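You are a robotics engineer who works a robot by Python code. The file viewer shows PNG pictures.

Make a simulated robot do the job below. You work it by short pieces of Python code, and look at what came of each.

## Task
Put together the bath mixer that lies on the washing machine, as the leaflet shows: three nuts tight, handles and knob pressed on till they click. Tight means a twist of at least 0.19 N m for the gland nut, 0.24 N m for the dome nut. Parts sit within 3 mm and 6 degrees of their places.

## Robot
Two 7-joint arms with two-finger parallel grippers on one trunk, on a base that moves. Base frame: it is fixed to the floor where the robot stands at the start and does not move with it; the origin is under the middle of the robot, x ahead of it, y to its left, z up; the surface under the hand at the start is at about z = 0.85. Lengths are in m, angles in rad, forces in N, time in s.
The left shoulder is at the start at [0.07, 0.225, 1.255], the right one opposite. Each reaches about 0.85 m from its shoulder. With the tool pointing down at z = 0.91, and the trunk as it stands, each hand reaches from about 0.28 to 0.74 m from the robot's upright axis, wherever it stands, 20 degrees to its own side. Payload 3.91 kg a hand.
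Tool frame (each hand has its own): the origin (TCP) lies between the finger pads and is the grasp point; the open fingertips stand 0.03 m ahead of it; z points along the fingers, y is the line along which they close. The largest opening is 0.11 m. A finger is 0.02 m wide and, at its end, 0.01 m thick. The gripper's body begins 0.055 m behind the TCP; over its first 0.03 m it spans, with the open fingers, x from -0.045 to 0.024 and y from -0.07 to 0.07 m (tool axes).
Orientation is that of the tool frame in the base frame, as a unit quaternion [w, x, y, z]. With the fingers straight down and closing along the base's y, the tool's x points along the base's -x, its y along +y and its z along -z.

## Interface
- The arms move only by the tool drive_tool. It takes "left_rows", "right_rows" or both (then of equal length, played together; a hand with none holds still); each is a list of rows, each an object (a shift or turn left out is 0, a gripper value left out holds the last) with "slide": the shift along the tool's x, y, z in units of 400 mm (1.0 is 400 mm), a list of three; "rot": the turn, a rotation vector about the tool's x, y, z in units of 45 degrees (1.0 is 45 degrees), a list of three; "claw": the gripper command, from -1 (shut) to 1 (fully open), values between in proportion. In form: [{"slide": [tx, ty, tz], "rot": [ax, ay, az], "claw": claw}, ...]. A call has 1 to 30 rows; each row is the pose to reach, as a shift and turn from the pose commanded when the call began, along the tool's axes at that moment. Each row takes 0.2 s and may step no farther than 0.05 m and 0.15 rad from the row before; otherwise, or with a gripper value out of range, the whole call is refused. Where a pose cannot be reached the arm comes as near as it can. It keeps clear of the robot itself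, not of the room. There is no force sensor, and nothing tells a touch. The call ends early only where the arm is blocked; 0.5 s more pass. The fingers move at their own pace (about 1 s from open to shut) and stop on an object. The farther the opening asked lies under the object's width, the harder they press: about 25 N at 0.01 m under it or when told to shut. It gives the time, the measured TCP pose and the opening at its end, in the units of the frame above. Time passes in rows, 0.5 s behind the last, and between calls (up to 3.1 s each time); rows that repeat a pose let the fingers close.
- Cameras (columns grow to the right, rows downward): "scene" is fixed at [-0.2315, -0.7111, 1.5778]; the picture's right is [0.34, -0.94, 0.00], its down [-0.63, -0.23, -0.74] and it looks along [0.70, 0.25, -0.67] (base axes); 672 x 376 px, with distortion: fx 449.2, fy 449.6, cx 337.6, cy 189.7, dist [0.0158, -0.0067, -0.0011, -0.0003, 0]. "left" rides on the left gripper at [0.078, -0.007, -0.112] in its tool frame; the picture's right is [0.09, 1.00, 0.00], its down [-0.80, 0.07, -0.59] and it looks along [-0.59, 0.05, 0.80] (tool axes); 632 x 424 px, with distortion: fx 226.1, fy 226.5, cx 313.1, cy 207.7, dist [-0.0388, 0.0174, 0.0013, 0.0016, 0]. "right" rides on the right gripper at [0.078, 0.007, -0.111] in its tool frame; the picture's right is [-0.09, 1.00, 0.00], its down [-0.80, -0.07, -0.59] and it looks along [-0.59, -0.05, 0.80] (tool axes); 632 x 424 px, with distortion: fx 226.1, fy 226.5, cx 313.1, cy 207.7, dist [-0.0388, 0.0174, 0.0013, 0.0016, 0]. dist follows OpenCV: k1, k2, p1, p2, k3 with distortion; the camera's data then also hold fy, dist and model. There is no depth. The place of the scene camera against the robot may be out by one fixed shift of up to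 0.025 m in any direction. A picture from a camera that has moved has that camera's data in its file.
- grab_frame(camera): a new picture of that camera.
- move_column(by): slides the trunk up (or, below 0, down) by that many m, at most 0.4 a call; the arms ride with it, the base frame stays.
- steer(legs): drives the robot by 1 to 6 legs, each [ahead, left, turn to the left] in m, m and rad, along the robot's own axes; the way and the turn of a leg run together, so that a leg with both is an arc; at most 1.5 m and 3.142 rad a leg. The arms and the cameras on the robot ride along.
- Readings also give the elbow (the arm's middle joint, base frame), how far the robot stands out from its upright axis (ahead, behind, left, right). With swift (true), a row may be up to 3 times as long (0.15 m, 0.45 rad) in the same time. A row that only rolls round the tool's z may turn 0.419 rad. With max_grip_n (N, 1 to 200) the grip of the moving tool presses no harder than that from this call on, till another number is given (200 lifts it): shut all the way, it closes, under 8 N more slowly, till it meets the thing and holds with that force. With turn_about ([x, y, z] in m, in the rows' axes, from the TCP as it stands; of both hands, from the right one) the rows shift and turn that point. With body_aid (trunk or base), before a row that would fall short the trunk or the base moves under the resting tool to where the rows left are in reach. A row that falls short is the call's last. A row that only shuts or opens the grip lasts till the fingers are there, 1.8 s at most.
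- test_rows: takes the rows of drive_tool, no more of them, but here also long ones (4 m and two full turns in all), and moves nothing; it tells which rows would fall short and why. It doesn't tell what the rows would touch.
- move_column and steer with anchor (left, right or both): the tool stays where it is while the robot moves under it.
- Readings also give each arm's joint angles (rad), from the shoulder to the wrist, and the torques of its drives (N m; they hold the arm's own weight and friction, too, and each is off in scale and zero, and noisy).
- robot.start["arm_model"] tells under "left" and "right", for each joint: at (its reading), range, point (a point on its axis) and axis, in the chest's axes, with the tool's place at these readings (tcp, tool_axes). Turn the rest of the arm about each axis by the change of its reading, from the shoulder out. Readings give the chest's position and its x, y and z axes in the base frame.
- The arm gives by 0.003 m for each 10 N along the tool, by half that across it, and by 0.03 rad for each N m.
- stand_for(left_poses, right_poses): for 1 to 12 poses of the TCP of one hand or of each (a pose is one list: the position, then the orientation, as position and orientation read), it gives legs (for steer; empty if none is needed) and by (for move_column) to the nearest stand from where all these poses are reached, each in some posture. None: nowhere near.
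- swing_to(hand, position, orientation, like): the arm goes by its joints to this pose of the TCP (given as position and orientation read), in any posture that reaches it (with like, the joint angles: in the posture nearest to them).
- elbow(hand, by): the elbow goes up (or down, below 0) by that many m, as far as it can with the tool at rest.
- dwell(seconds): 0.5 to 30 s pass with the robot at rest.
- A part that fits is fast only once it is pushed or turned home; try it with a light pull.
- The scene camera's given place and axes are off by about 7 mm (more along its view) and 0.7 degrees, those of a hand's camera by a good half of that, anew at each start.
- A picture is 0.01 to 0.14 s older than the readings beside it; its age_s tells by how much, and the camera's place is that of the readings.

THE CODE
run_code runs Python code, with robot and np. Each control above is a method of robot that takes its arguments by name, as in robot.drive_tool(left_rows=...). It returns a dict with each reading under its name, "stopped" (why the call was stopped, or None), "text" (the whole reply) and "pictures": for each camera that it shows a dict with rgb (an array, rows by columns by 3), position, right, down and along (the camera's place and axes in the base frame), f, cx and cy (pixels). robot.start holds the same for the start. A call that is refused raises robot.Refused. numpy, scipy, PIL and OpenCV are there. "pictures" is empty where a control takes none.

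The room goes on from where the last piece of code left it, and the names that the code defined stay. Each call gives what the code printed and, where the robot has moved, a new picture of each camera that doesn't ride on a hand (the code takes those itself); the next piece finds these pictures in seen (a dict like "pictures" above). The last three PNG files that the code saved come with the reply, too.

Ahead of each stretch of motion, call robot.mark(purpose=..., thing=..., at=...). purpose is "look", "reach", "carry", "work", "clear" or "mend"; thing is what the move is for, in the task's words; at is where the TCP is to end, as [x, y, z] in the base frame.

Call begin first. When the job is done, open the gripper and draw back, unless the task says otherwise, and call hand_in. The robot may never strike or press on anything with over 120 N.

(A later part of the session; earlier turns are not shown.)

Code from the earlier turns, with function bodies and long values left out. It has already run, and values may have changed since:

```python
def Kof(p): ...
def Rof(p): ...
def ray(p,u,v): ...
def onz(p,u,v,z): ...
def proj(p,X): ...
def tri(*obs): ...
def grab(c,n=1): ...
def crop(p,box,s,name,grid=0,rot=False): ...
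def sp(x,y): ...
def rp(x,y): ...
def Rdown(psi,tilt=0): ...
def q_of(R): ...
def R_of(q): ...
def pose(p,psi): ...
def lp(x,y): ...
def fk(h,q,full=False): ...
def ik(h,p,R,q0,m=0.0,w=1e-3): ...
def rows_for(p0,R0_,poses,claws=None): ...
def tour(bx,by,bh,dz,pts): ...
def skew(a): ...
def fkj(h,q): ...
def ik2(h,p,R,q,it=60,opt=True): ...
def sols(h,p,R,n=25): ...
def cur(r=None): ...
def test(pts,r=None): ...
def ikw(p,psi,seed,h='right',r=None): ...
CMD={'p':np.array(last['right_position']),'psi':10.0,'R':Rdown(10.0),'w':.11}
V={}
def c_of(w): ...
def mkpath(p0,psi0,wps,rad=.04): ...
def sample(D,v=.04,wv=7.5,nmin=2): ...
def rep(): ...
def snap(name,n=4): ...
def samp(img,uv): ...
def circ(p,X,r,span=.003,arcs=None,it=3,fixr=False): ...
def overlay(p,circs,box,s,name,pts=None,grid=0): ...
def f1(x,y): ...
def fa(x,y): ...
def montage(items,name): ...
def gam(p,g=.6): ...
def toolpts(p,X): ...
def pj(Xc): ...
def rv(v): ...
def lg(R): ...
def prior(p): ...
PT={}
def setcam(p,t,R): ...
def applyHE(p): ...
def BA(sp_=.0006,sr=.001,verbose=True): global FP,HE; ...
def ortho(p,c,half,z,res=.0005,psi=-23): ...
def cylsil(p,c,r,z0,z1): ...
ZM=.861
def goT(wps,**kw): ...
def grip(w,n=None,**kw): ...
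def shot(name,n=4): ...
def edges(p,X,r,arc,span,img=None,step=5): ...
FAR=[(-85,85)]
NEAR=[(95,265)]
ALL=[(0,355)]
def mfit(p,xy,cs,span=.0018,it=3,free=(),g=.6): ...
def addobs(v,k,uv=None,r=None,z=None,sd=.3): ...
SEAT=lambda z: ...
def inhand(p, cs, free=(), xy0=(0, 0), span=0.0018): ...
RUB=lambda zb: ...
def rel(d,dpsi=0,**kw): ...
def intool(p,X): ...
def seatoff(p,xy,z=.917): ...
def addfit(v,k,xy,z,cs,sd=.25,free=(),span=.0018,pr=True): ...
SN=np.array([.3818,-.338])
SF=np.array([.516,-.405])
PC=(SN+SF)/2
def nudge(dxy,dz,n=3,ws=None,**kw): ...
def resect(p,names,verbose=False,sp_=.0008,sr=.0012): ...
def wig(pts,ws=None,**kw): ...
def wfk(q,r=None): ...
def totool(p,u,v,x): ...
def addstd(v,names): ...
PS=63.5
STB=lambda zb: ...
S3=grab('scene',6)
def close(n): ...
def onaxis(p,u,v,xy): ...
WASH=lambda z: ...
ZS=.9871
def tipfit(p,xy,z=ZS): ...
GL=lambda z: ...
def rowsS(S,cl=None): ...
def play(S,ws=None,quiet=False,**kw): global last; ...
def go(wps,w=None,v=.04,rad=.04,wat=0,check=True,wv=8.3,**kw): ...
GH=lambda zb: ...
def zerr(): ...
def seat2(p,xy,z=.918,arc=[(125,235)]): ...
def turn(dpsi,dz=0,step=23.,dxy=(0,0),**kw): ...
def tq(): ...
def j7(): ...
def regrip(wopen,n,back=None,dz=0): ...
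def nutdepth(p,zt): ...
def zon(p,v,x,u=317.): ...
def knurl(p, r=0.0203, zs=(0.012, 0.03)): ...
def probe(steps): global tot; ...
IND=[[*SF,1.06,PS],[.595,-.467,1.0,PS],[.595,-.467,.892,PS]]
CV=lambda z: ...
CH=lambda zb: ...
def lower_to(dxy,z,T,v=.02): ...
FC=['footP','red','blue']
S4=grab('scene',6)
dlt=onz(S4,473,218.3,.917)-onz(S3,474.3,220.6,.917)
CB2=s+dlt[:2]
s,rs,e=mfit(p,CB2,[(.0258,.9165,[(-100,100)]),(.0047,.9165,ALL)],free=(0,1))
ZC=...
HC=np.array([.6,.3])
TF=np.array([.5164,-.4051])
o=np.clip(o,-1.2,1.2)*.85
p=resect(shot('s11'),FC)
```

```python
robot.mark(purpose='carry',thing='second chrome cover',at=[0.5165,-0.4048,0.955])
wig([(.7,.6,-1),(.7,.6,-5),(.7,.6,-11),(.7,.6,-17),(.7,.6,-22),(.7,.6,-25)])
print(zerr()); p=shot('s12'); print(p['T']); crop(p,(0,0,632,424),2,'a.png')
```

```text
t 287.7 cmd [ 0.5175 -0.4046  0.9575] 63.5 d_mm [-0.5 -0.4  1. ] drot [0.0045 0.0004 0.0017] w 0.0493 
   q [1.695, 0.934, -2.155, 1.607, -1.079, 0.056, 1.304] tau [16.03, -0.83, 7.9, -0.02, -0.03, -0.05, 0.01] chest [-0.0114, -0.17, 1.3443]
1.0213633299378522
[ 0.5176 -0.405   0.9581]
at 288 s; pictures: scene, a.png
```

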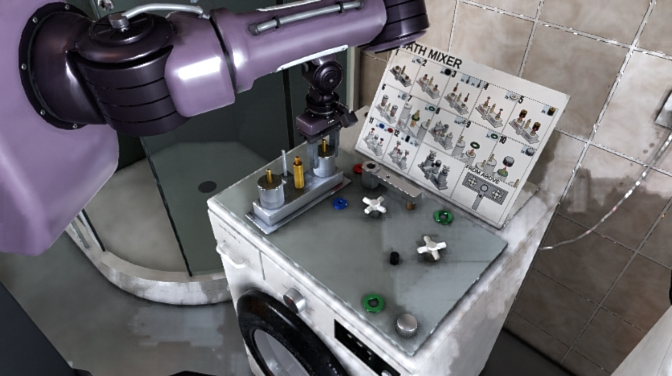

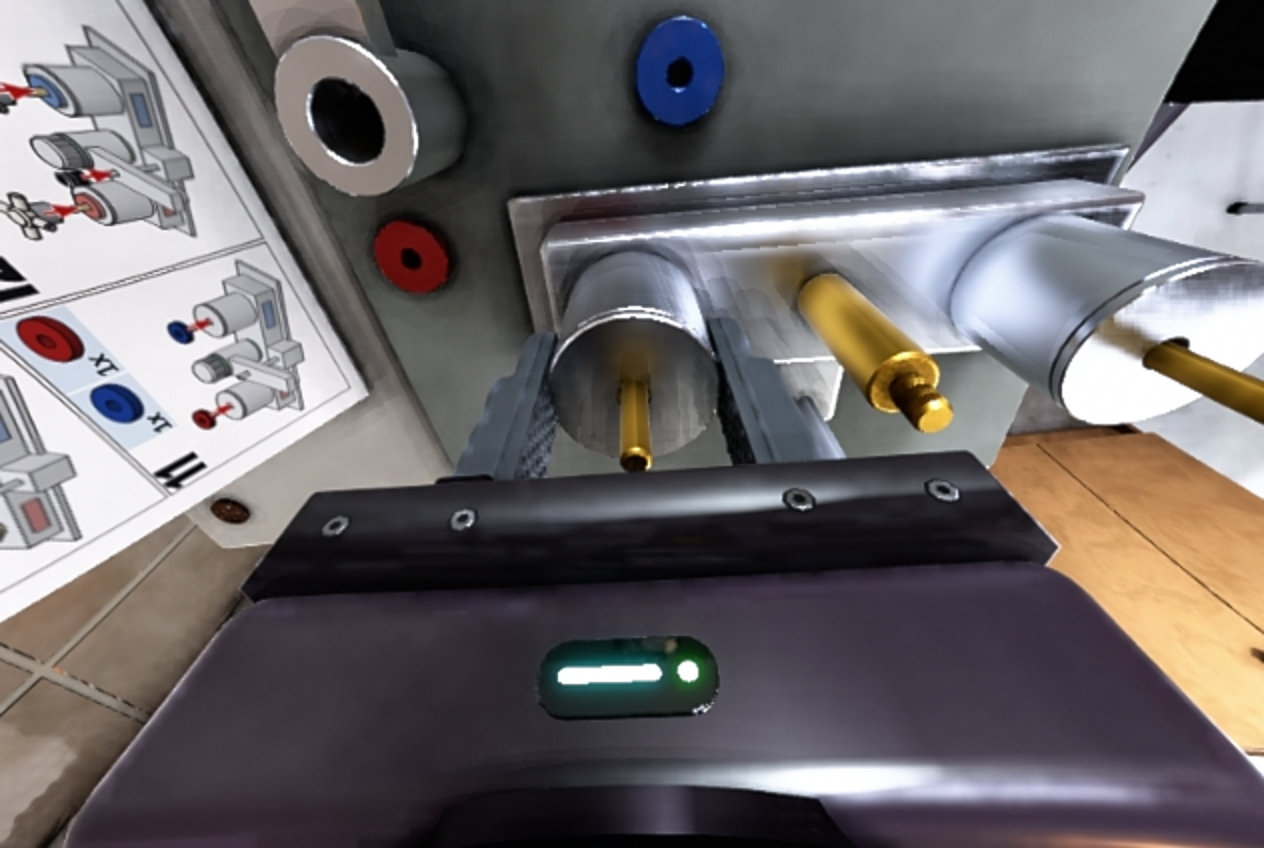

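```python
wig([(0,0,-2.5),(0,0,-5),(0,0,-7)])
print(zerr()); p=shot('s13'); print(p['T']); resect(p,['footP','red','blue'],True)
print(mfit(p,SF,[(.026,.900,[(-70,70)])],free=[0]))
overlay(p,[([*SF[:2],.900],.026),([*SF[:2],.955],.026),([*SN[:2],.900],.026),([*SN[:2],.955],.026)],(240,80,632,260),3.2,'a.png')
```

```text
t 288.6 cmd [ 0.5175 -0.4046  0.9505] 63.5 d_mm [-0.7  0.4  5.9] drot [ 0.0028 -0.0006  0.0017] w 0.0493 
   q [1.688, 0.927, -2.152, 1.595, -1.075, 0.058, 1.3] tau [10.7, -1.57, 4.95, 0.23, 0.49, 0.18, -0.07] chest [-0.0133, -0.1688, 1.3451]
5.921363329937868
[ 0.5172 -0.4043  0.9568]
resect [-0.2  0.4  0.8  0.1 -0.2  0.2] {'footP': [0.3, -0.1], 'red': [-0.1, -0.0], 'blue': [-0.1, 0.2]}
(array([ 0.5168, -0.4046]), array([0.0259]), 0.26)
at 289 s; pictures: scene, a.png
```

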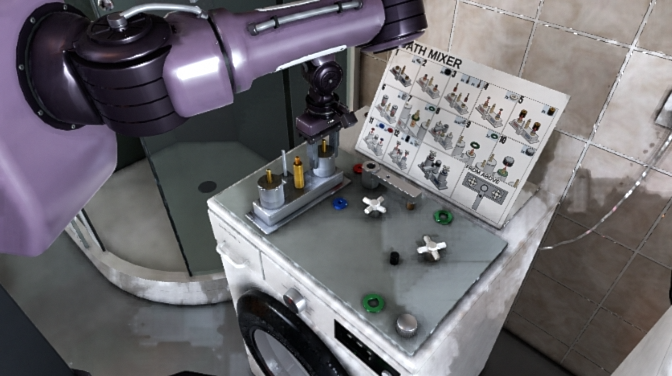

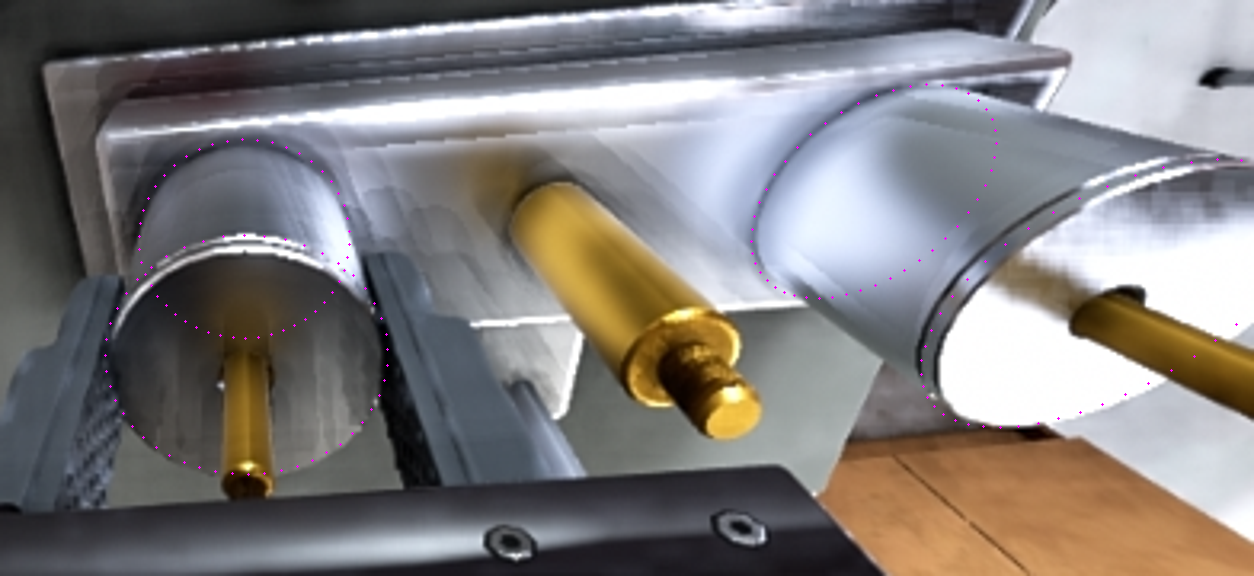

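```python
def zfit(p,xy,r,z0,arcs,span=.0015,free=()):
    z=z0
    for i in range(4):
        s,rs,e=mfit(p,xy,[(r,z,arcs)],span=span,free=free)
        d=np.array(xy[:2])-p['position'][:2];L=np.linalg.norm(d);u=d/L;h=p['position'][2]-z
        z+=((s-np.array(xy[:2]))@u)*h/L
    return round(z,4),(s-np.array(xy[:2])).round(4),rs,e
p=V['s13']
print(PC)
print('shoulder',zfit(p,PC,.010,.962,[(100,260)],free=[0]), zfit(p,PC,.010,.962,[(60,300)],free=[0]))
print('stud',zfit(p,PC,.0042,.979,[(-180,180)],free=[0]))
overlay(p,[([*PC[:2],.962],.010),([*PC[:2],.979],.0045),([*PC[:2],.9],.010)],(385,125,495,225),9,'a.png')
print(test([[.5175,-.4046,1.0,63.5],[.497,-.445,1.0,63.5],[.499,-.62,.98,85],[.5005,-.6904,.93,90],[.5005,-.6904,.8915,90],[.5,-.68,.96,90],[.47,-.5,1.04,110],[.4488,-.3716,1.03,127],[.4488,-.3716,.93,127],[.4488,-.3716,1.03,127],[.54,-.539,1.0,247],[.54,-.539,.915,247],[.54,-.539,1.05,247],[.464,-.34,1.07,150],[.464,-.34,1.07,63.5],[.464,-.34,.96,63.5]]))
```

```text
[ 0.4489 -0.3715]
shoulder (np.float64(0.962), array([-0.0004, -0.0001]), array([0.0099]), 0.18) (np.float64(0.9617), array([-0.0003, -0.0001]), array([0.0098]), 0.18)
stud (np.float64(0.9792), array([-0.0003, -0.0001]), array([0.004]), 0.06)
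right hand would fall short: row 11, 12, 13, 14 (row 11: joint 5, 7 at its end (1 is at the shoulder); short by 0.044 m and 0.995 rad; another posture of the arm reaches the last pose; with body_aid the robot looks for a place from which the rows are in reach)
at 289 s; pictures: scene, a.png
```

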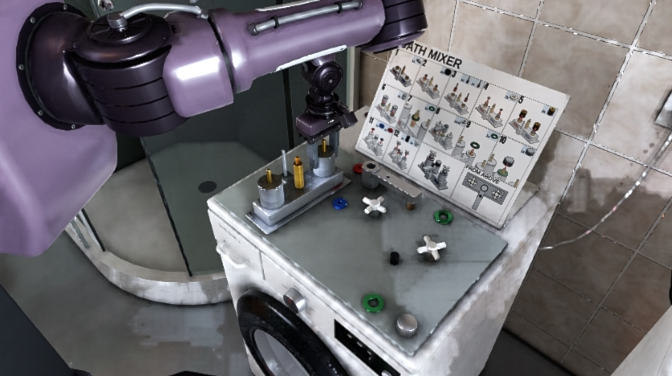

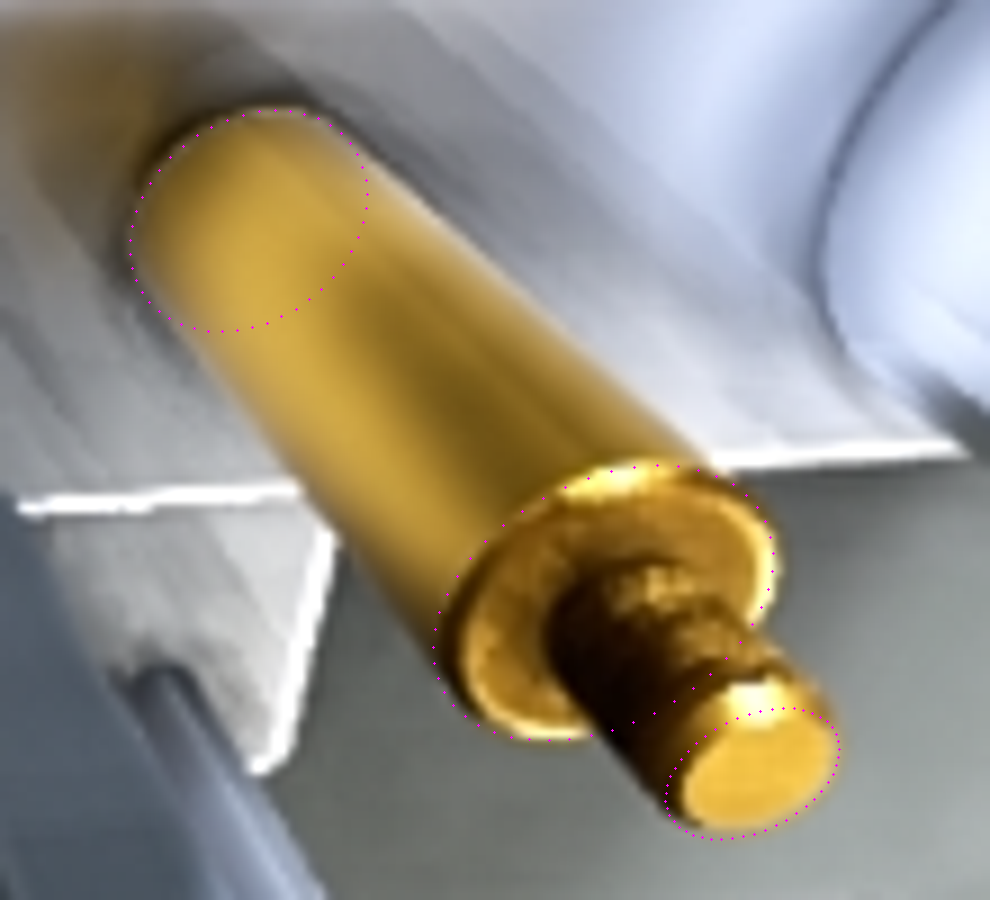

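```python
def test2(pts): return robot.test_rows(right_rows=rowsS(np.array(pts,float)))['text']
A=[[.5175,-.4046,1.0,63.5],[.497,-.445,1.0,63.5],[.499,-.62,.98,85],[.5005,-.6904,.93,90],[.5005,-.6904,.8915,90],[.5,-.68,.96,90],[.47,-.5,1.04,110],[.4488,-.3716,1.03,127],[.4488,-.3716,.93,127],[.4488,-.3716,1.03,127]]
B=[[.54,-.539,1.0,247],[.54,-.539,.915,247],[.54,-.539,1.05,247],[.464,-.34,1.07,150],[.464,-.34,1.07,63.5],[.464,-.34,.96,63.5]]
print(test2(A)); print(test2(A+B)); print(test2(A+B+IND))
```

```text
every row is in reach
every row is in reach
every row is in reach
at 289 s; pictures: scene
```

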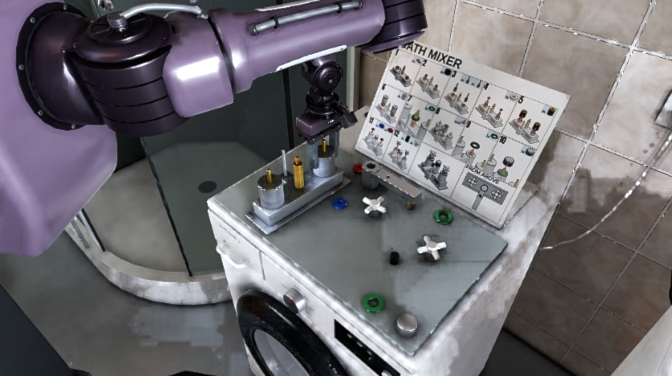

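```python
robot.mark(purpose='clear',thing='second chrome cover',at=[0.5165,-0.4046,1.0])
wig([(0,0,5),(0,0,5.5),(0,0,5.5)],[.067,.067,.067])
robot.mark(purpose='reach',thing='first green ring',at=[0.5,-0.6904,0.8915])
go([[.5172,-.4046,1.012,63.5],[.495,-.449,1.012,63.5],[.499,-.63,.985,85],[.5,-.6904,.93,90]],w=.056,wat=6,rad=.02)
p=shot('t1');print(p['T'])
print(mfit(p,PT['greenB'],[(.019,.865,FAR),(.0106,.865,NEAR)],free=[0,1]))
crop(p,(0,0,632,424),2,'a.png');overlay(p,[([.5,-.6904,.865],.019),([.5,-.6904,.865],.0106)],(265,105,365,195),10,'b.png')
```

```text
t 290.1 cmd [ 0.5175 -0.4046  0.956 ] 63.5 d_mm [-0.6 -0.2 -0.6] drot [0.0045 0.0004 0.0017] w 0.0673 
   q [1.686, 0.932, -2.152, 1.6, -1.075, 0.052, 1.3] tau [15.34, -1.19, 7.37, -0.26, -0.01, 0.04, -0.08] chest [-0.0113, -0.1691, 1.3442]
t 293.0 cmd [ 0.5    -0.6904  0.93  ] 90.0 d_mm [0.7 0.9 0.6] drot [0.     0.     0.0028] w 0.0564 
   q [1.557, 1.258, -2.149, 1.096, -1.026, 0.251, 0.086] tau [11.97, 0.47, 5.49, -1.85, -0.15, -0.11, 0.02] chest [-0.0129, -0.1715, 1.3454]
[ 0.5011 -0.6903  0.9303]
(array([ 0.5011, -0.6898]), array([0.0184, 0.0107]), 0.15)
at 293 s; pictures: scene, a.png, b.png
```

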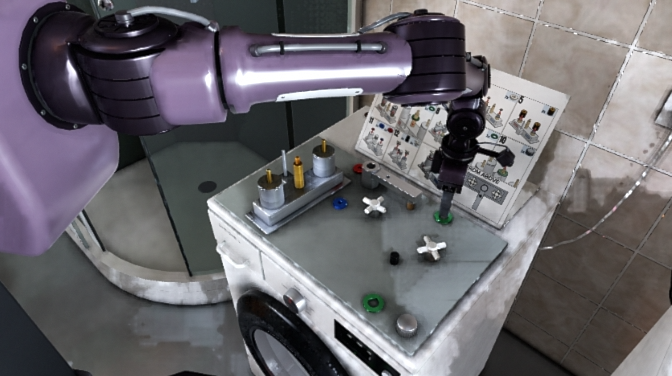

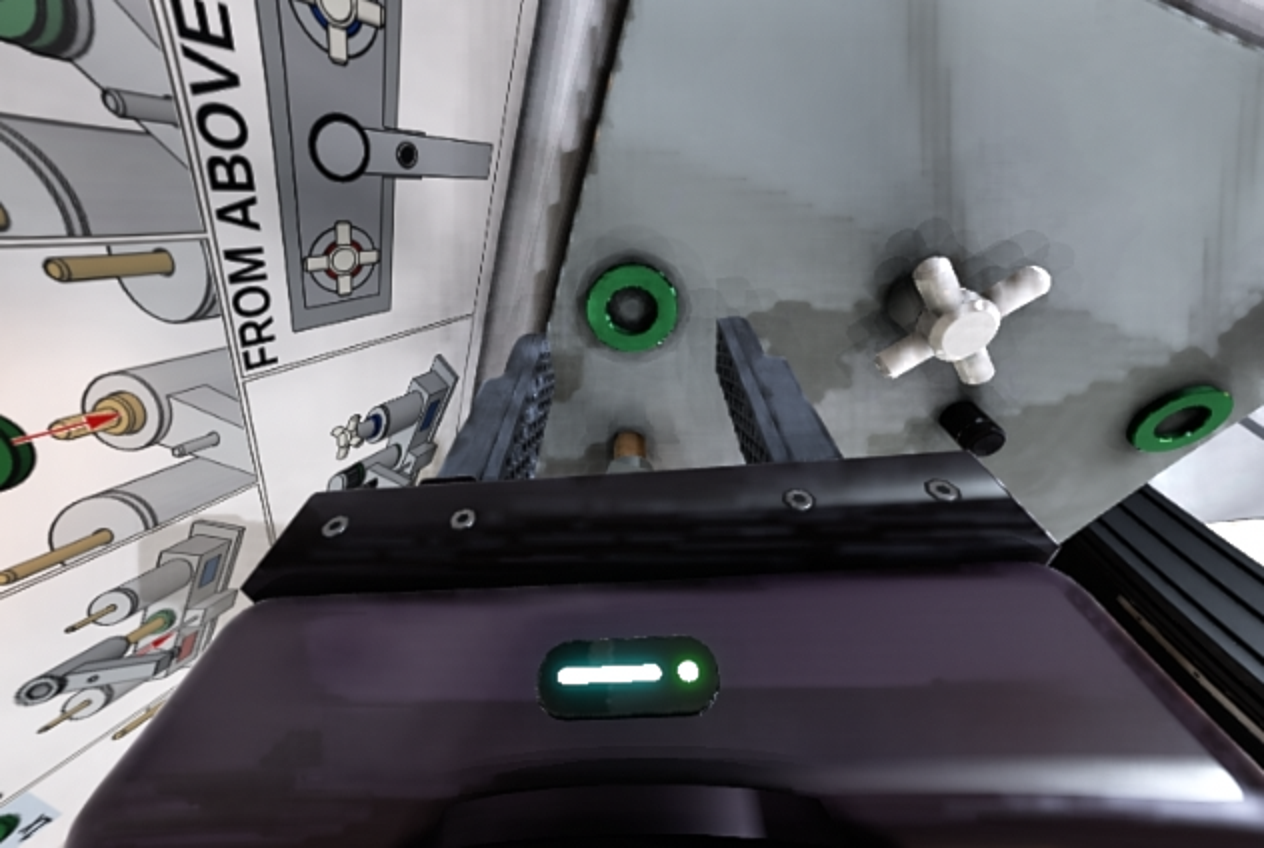

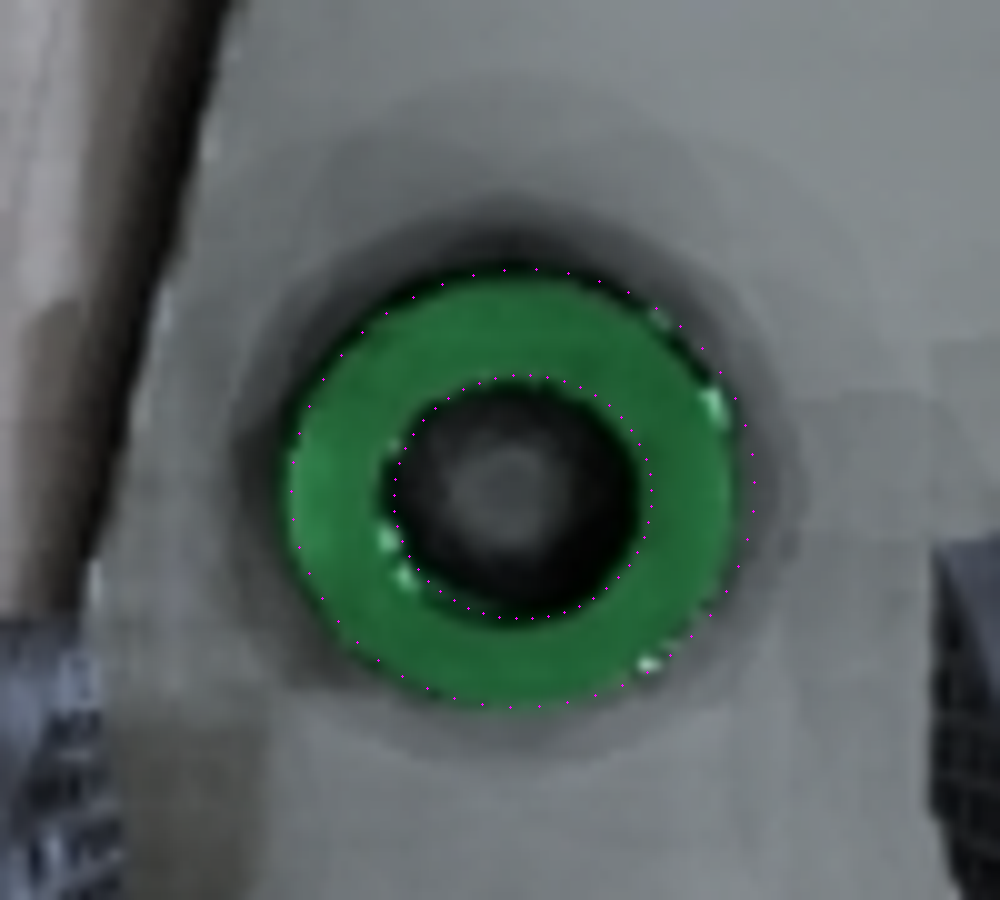

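```python
d=intool(p,[.5011,-.6898,.865])*1e3;print(d)
lower_to(d[:2],.8915,p['T'],v=.015);print(zerr())
close(14)
robot.mark(purpose='carry',thing='first green ring',at=[.4488,-.3716,.9305])
p0=shot('t2')
wig([(0,0,2),(0,0,7),(0,0,14)])
p=shot('t3');print(p0['T'],p['T'])
print(inhand(p,[(.0185,.026,FAR),(.0107,.026,NEAR)],free=[0,1]))
montage([(p0,(255,125,375,225),5),(p,(255,125,375,225),5)],'a.png')
```

```text
[-0.5125  0.0318 65.2954]
t 294.3 cmd [ 0.5    -0.6899  0.8912] 90.0 d_mm [-0.3 -1.2 -0. ] drot [-0.0014  0.0014 -0.0028] w 0.0564 
   q [1.426, 1.194, -2.143, 1.023, -0.913, 0.295, 0.124] tau [11.8, 2.34, 5.18, -2.13, 0.01, -0.04, 0.02] chest [-0.0124, -0.1713, 1.3453]
-0.004532964573811249
t 296.1 cmd [ 0.5    -0.6899  0.8912] 90.0 d_mm [-0.5 -1.1  0.4] drot [-0.0028 -0.0057 -0.0028] w 0.0363 
   q [1.426, 1.201, -2.14, 1.031, -0.911, 0.286, 0.126] tau [11.75, 2.04, 5.02, -0.91, -0.05, 0.19, 0.01] chest [-0.0125, -0.1711, 1.3454]
t 297.1 cmd [ 0.5    -0.6899  0.9052] 90.0 d_mm [ 0.8  0.2 -0.6] drot [-0.     -0.0057 -0.0028] w 0.0363 
   q [1.466, 1.227, -2.133, 1.058, -0.951, 0.271, 0.108] tau [11.5, 1.56, 5.38, -2.15, -0.1, 0.07, -0.03] chest [-0.0126, -0.1713, 1.3453]
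[ 0.5001 -0.6904  0.8919] [ 0.5011 -0.6894  0.905 ]
(array([0.0018, 0.0004]), array([0.0189, 0.0101]), 0.18)
at 297 s; pictures: scene, a.png
```

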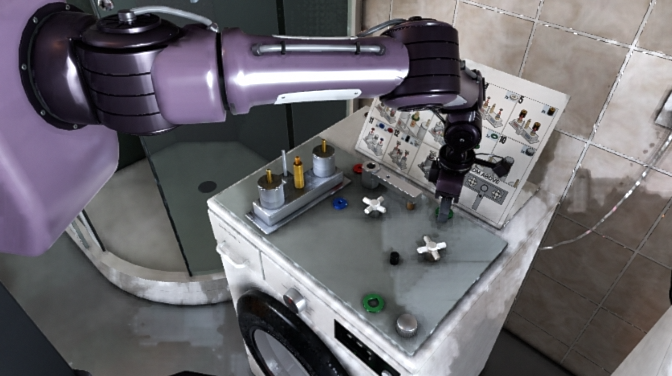

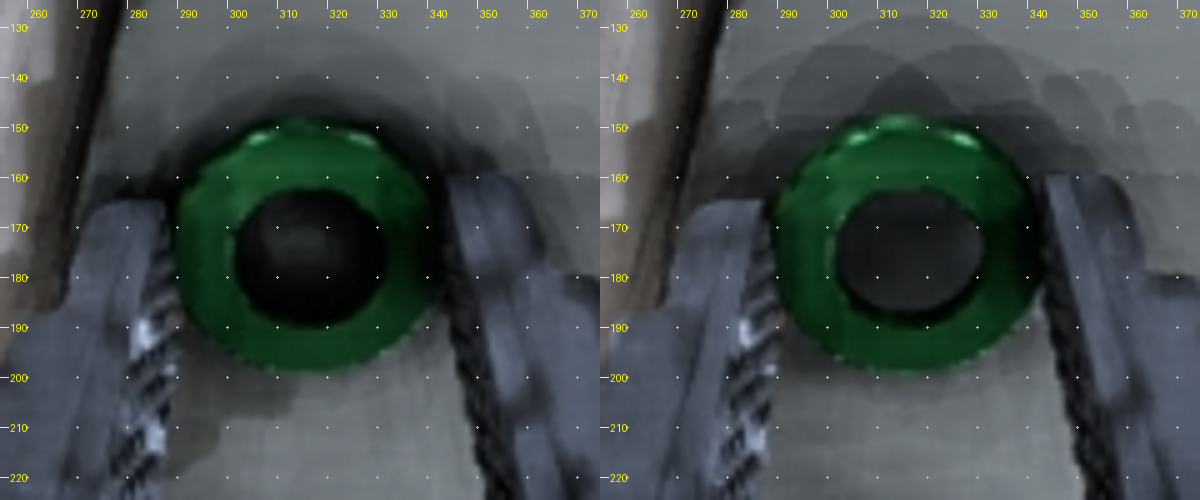

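```python
for zt in(.027,.028): print(inhand(p,[(.0188,zt,FAR),(.0105,zt,NEAR),(.0105,zt+.003,FAR)],free=[0,1,2],xy0=(.001,.0003)))
h=inhand(p,[(.0188,.028,FAR),(.0105,.028,NEAR)],free=[0,1],xy0=(.001,.0003))[0]
tg=PC[:2]-(Rdown(127)@np.r_[h,0])[:2]
go([[.5,-.685,.965,90],[.48,-.53,1.03,108],[*tg,1.035,127],[*tg,.997,127]],rad=.025)
p=shot('t4');print(p['T'])
s=mfit(p,PC,[(.004,.9791,ALL)],free=[0]);print(s,intool(p,[*s[0],.9791]),h)
crop(p,(0,0,632,424),2,'a.png');crop(p,(265,125,365,225),9,'b.png',grid=10)
```

```text
(array([0.001 , 0.0002]), array([0.0189, 0.0103, 0.0105]), 0.16)
(array([0.0005, 0.0002]), array([0.019 , 0.0103, 0.0106]), 0.16)
t 300.0 cmd [ 0.4487 -0.3707  0.997 ] 127.0 d_mm [-1.1 -0.9  0.5] drot [-0.0027  0.0036 -0.0041] w 0.0363 
   q [1.705, 1.047, -2.018, 1.936, -1.241, -0.056, 0.398] tau [13.62, -0.4, 7.74, 1.21, -0.04, -0.1, -0.02] chest [-0.0132, -0.1705, 1.3446]
[ 0.4486 -0.3715  0.9979]
(array([ 0.4489, -0.3722]), array([0.0042]), 0.08) [0.0007 0.0001 0.0188] [0.0007 0.0003]
at 300 s; pictures: scene, a.png, b.png
```

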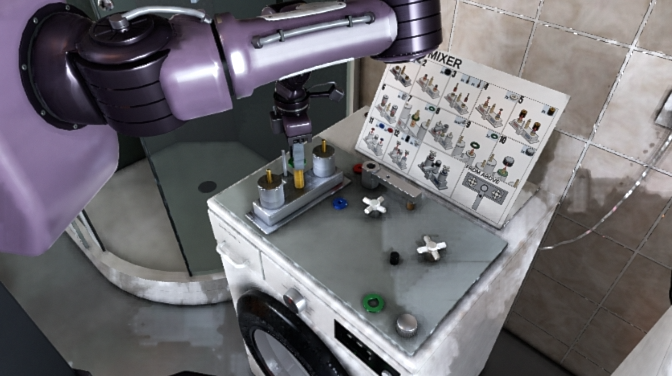

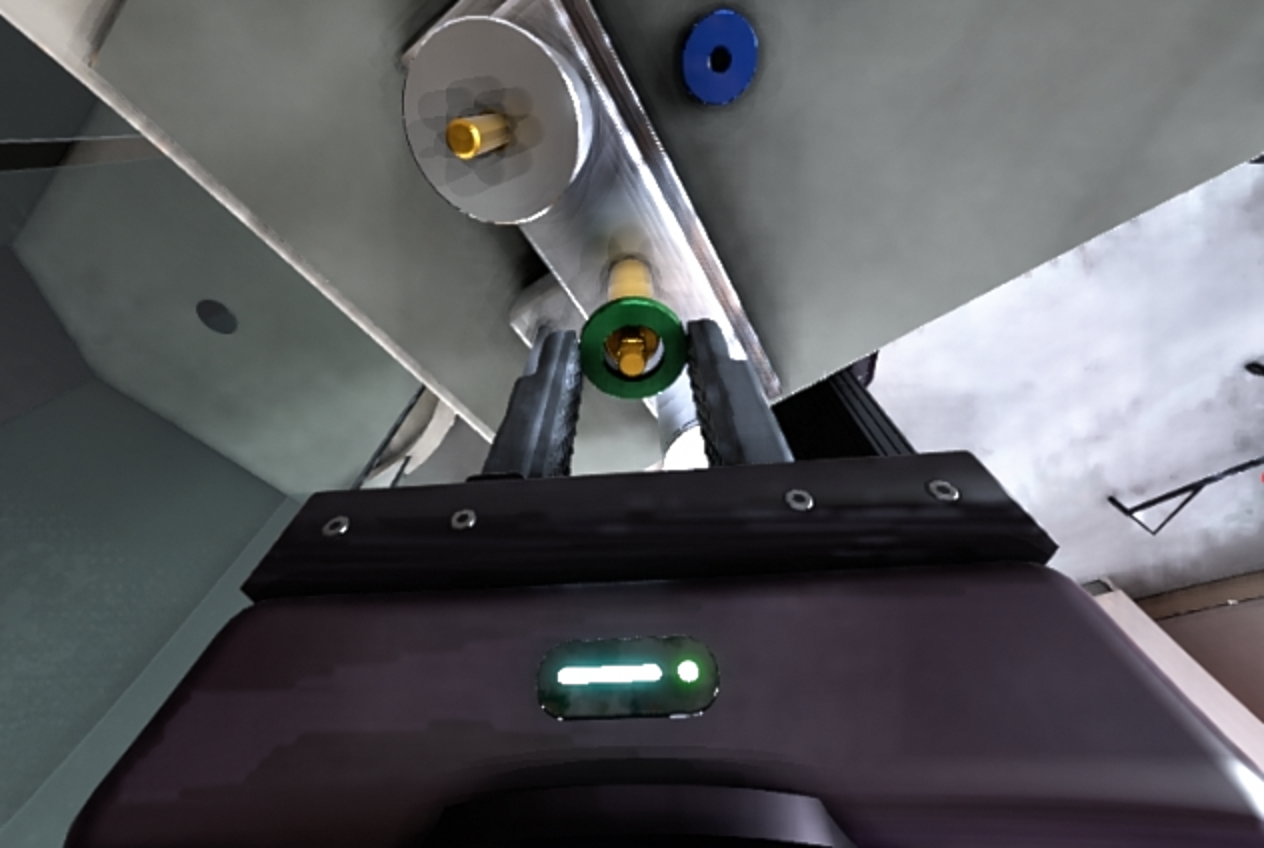

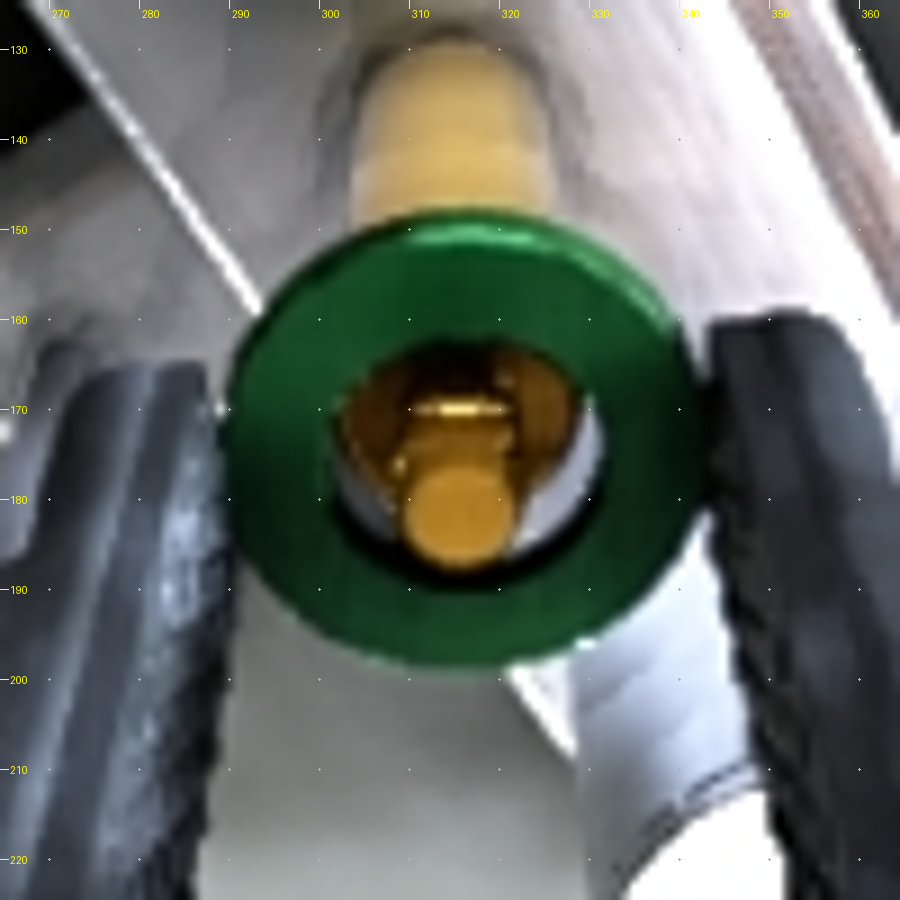

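```python
wig([(0,-.1,-2),(0,-.1,-5),(0,-.1,-8),(0,-.1,-11),(0,-.1,-15)])
p=shot('t5');print(p['T'],zerr())
s=mfit(p,PC,[(.004,.9791,ALL)],free=[0]);print(s,intool(p,[*s[0],.9791]))
print(inhand(p,[(.0188,.028,[(-90,-30),(30,90)]),(.0105,.028,NEAR)],free=[0,1],xy0=(.001,.0003)))
crop(p,(265,125,365,225),9,'b.png',grid=10)
```

```text
t 301.3 cmd [ 0.4488 -0.3707  0.982 ] 127.0 d_mm [ 0.  -1.1  0. ] drot [-0.0072 -0.0009 -0.0041] w 0.0362 
   q [1.672, 1.033, -2.026, 1.911, -1.21, -0.079, 0.389] tau [11.98, -1.71, 6.99, 1.63, 0.34, 0.4, -0.04] chest [-0.0137, -0.1704, 1.3447]
[ 0.4492 -0.3717  0.9827] 0.0
(array([ 0.4495, -0.373 ]), array([0.0039]), 0.06) [0.0012 0.0005 0.0037]
(array([0.0006, 0.0002]), array([0.0189, 0.0092]), 0.23)
at 301 s; pictures: scene, b.png
```

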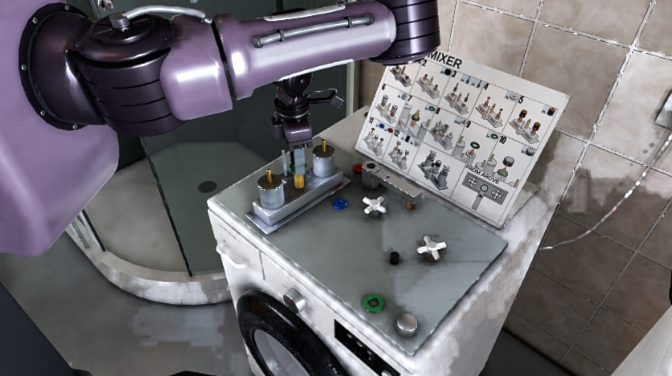

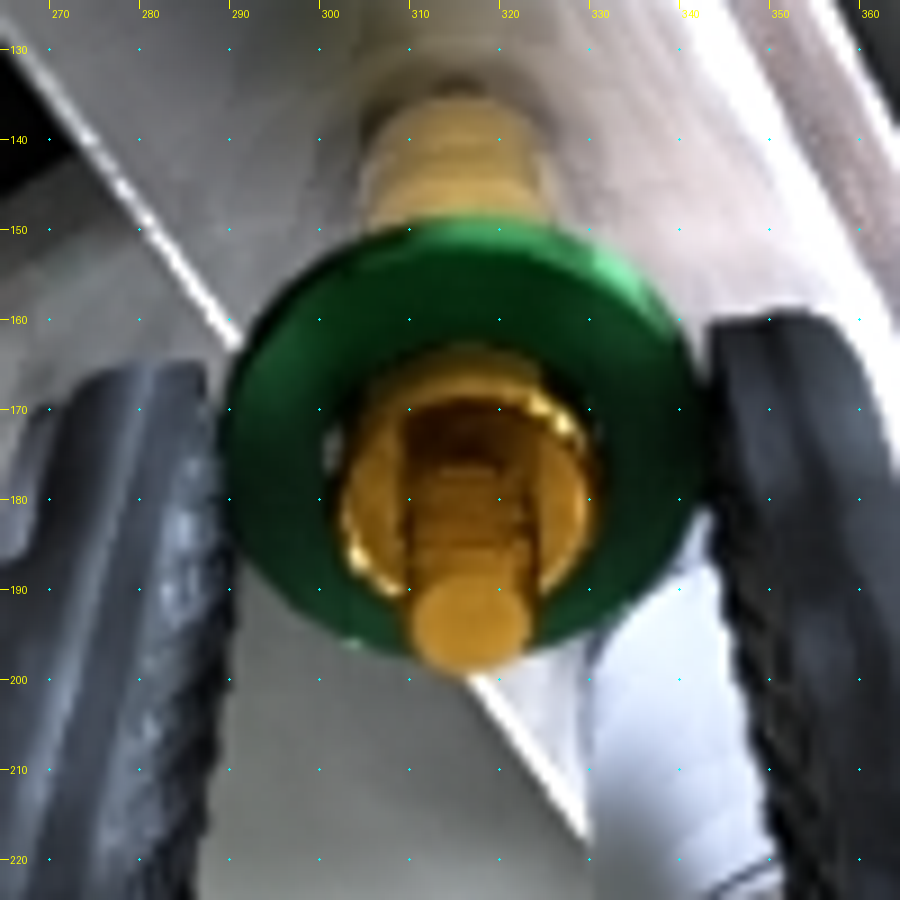

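```python
wig([(.5,.3,-1),(.5,.3,-6),(.5,.3,-14),(.5,.3,-22),(.5,.3,-30),(.5,.3,-38),(.5,.3,-44),(.5,.3,-48)])
p=shot('t6');print(p['T'],zerr())
s=mfit(p,PC,[(.004,.9791,[(60,300)])],free=[0]);print(s,intool(p,[*s[0],.9791]))
crop(p,(0,0,632,424),2,'a.png');crop(p,(265,125,365,245),8,'b.png',grid=10)
```

```text
t 303.1 cmd [ 0.4488 -0.3712  0.934 ] 127.0 d_mm [ 0.7  1.1 -0.2] drot [-0.0045 -0.     -0.0041] w 0.0362 
   q [1.564, 0.981, -2.072, 1.822, -1.084, -0.129, 0.347] tau [12.56, -1.09, 6.99, 2.51, 0.32, 0.32, 0.01] chest [-0.0125, -0.1698, 1.347]
[ 0.4497 -0.3703  0.9344] -0.19999999999997797
(array([ 0.4476, -0.3693]), array([0.0037]), 0.12) [-0.0019  0.0012 -0.0447]
at 303 s; pictures: scene, a.png, b.png
```

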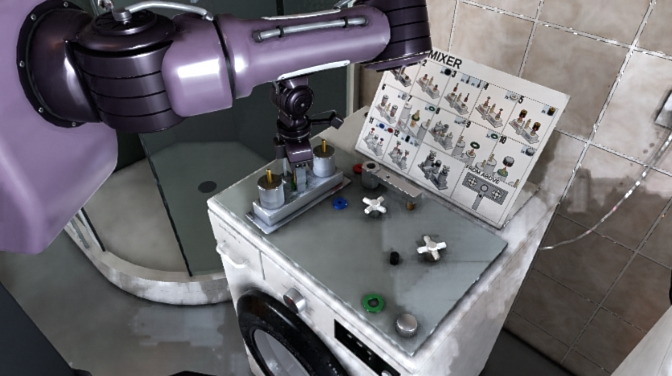

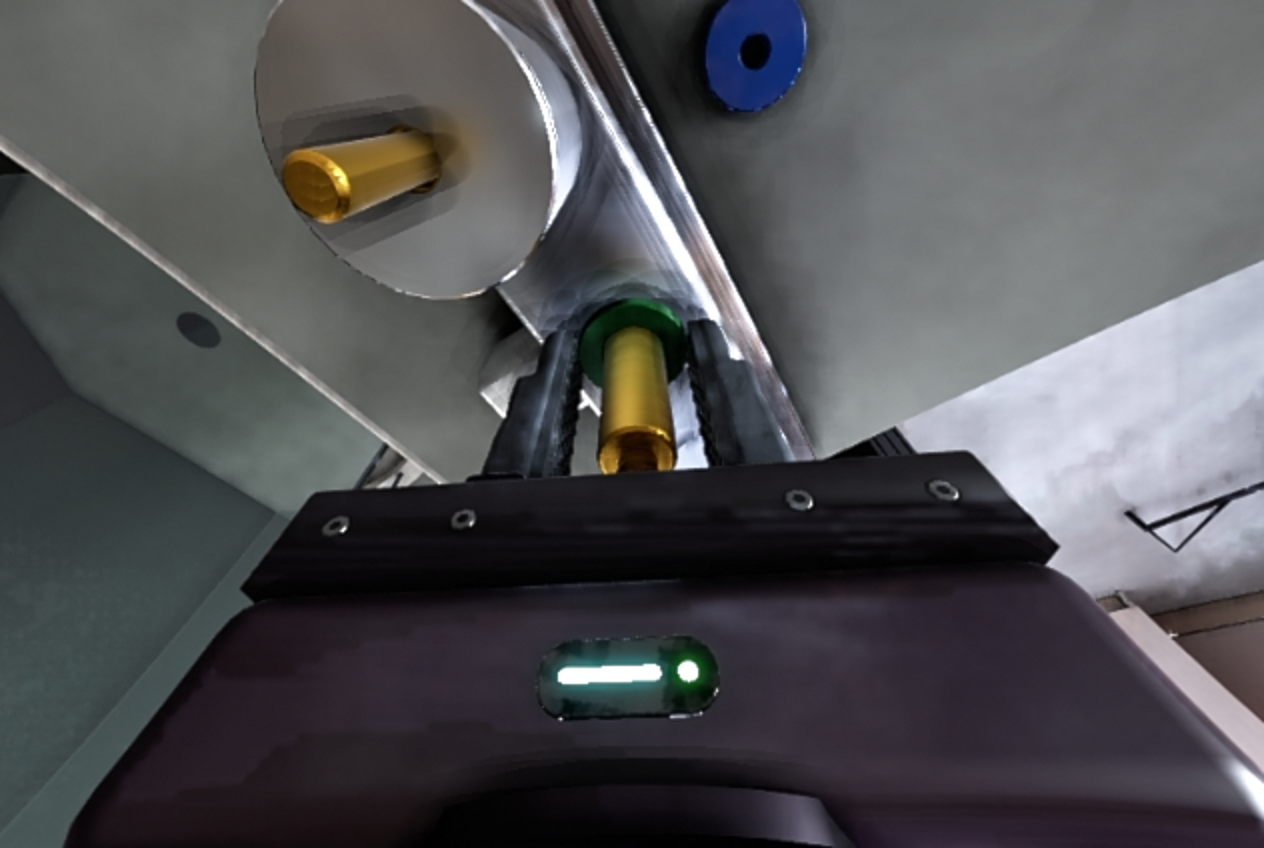

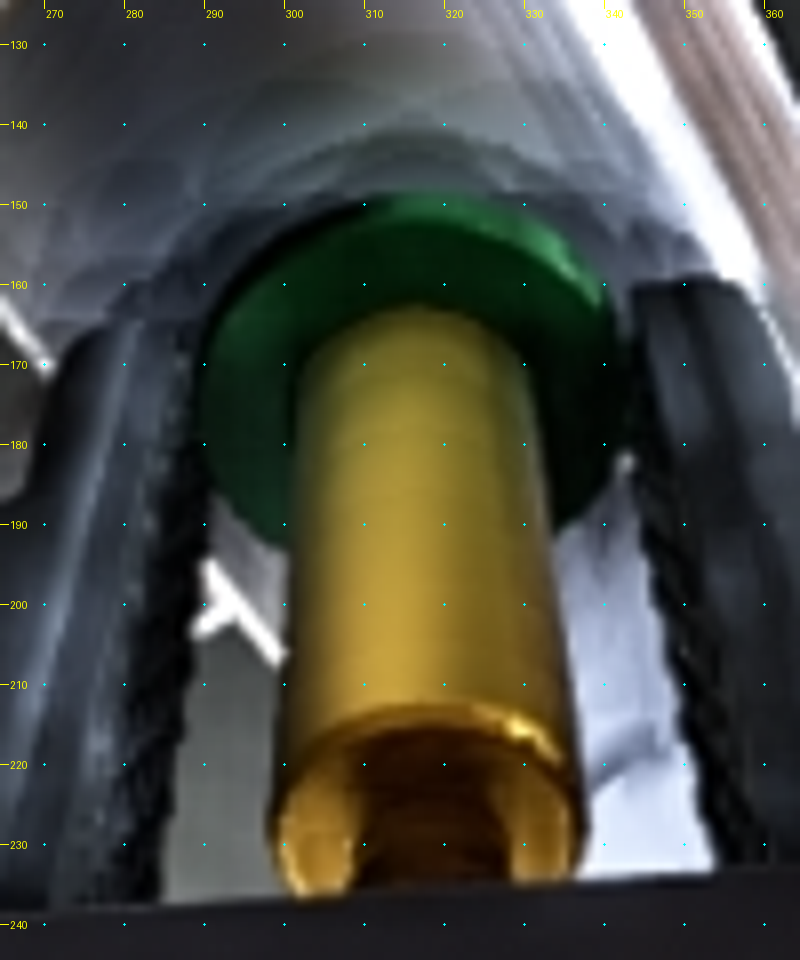

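```python
wig([(0,0,-2),(0,0,-3.7)]);print(zerr())
robot.mark(purpose='clear',thing='first green ring',at=[.4488,-.3716,1.025])
grip(.047)
p=shot('t7');crop(p,(265,125,365,245),6,'b.png',grid=10)
# which stored views show the spout best
hub=np.array([.5536,-.5066,.9135]);end=np.array([.5003,-.6284,.909]);sc=[]
for k,q in V.items():
    try:
        u=proj(q,np.array([hub,end,hub-[0,0,.05],end-[0,0,.048]]))
        if (u[:,0]>5).all() and (u[:,0]<627).all() and (u[:,1]>3).all() and (u[:,1]<235).all(): sc.append((round(np.linalg.norm(u[0]-u[1])),round(np.linalg.norm(u[0]-u[2])),k))
    except Exception as e: pass
print(sorted(sc)[::-1][:25])
crop(seen['scene'],(350,150,440,220),12,'a.png')
```

```text
t 303.8 cmd [ 0.4488 -0.3712  0.9303] 127.0 d_mm [1.3 1.2 2.2] drot [-0.0027  0.0036 -0.0041] w 0.0363 
   q [1.559, 0.981, -2.072, 1.817, -1.077, -0.129, 0.34] tau [11.92, -0.63, 6.32, 1.73, 0.2, 0.24, -0.04] chest [-0.0127, -0.1694, 1.347]
2.2000000000000908
t 304.6 cmd [ 0.4488 -0.3712  0.9303] 127.0 d_mm [ 0.5 -0.7 -0.7] drot [-0.0018  0.0054 -0.0014] w 0.0471 
   q [1.555, 0.979, -2.073, 1.813, -1.073, -0.127, 0.337] tau [14.25, 0.83, 7.05, 1.56, -0.1, -0.07, 0.01] chest [-0.0121, -0.1693, 1.3473]
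[(154, 37, 'h10'), (153, 38, 'k1'), (153, 37, 'h9'), (152, 39, 'j1'), (150, 38, 'i1'), (129, 16, 'd1'), (57, 10, 'R1')]
at 305 s; pictures: scene, b.png, a.png
```

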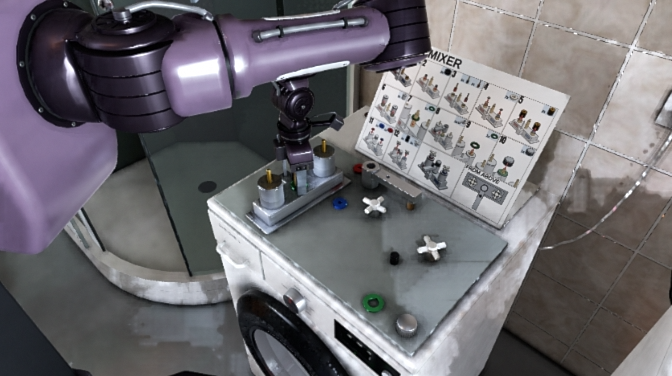

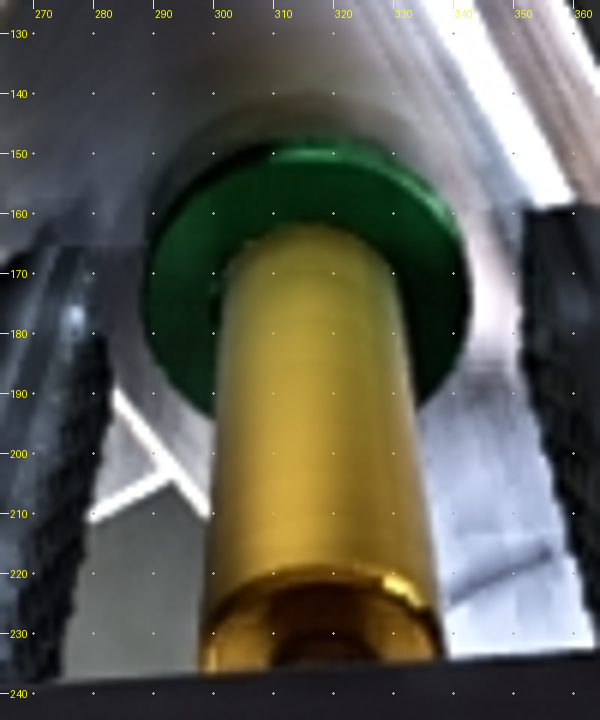

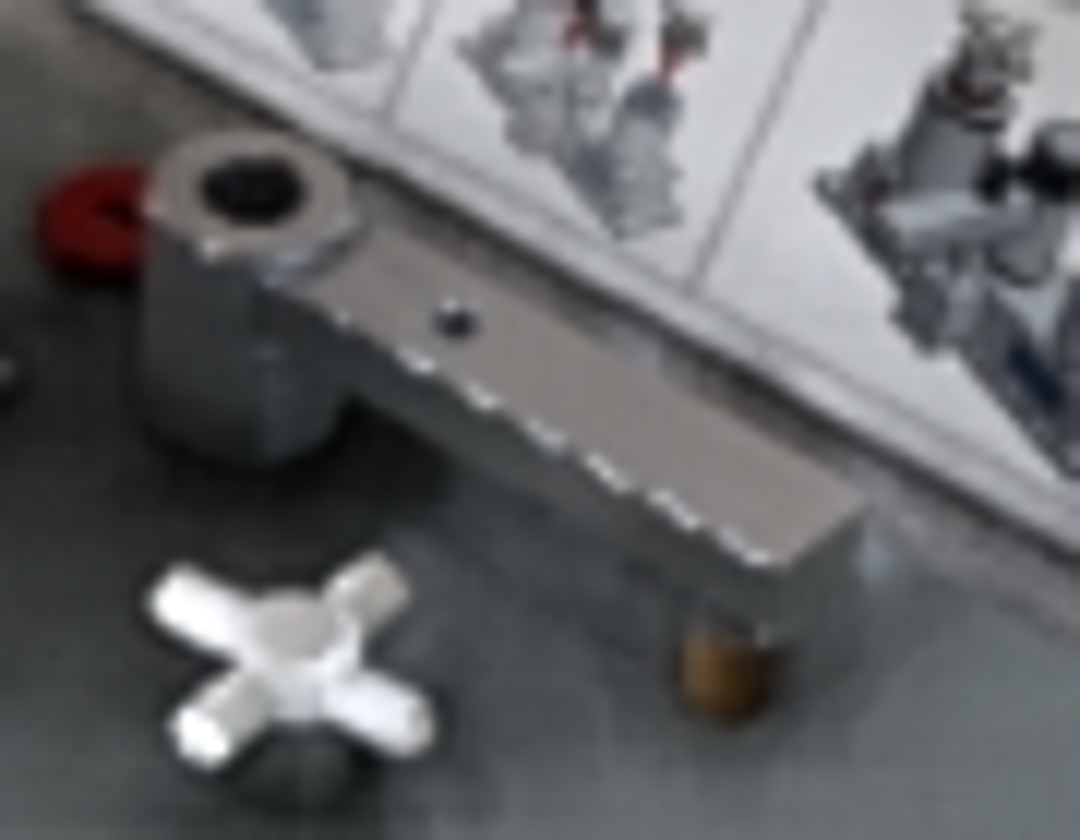

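```python
for k,nm in(('h10','a.png'),('d1','b.png')):
    q=V[k];u=proj(q,np.array([hub,end,hub-[0,0,.05],end-[0,0,.048]]));print(k,q['position'],u)
    b=(max(0,int(u[:,0].min()-45)),max(0,int(u[:,1].min()-35)),min(632,int(u[:,0].max()+45)),int(u[:,1].max()+35))
    crop(gam(q) if isinstance(gam(q),(dict,np.ndarray)) else q,b,5,nm,grid=10)
```

```text
h10 [ 0.5909 -0.4103  1.0674] [[470.4679 102.219 ]
 [613.0939 161.4269]
 [435.8061  89.5883]
 [554.821  140.2523]]
d1 [ 0.4326 -0.524   1.169 ] [[293.0691 164.1296]
 [195.2848  80.4589]
 [295.7004 148.8427]
 [212.4503  75.3487]]
at 305 s; pictures: a.png, b.png
```

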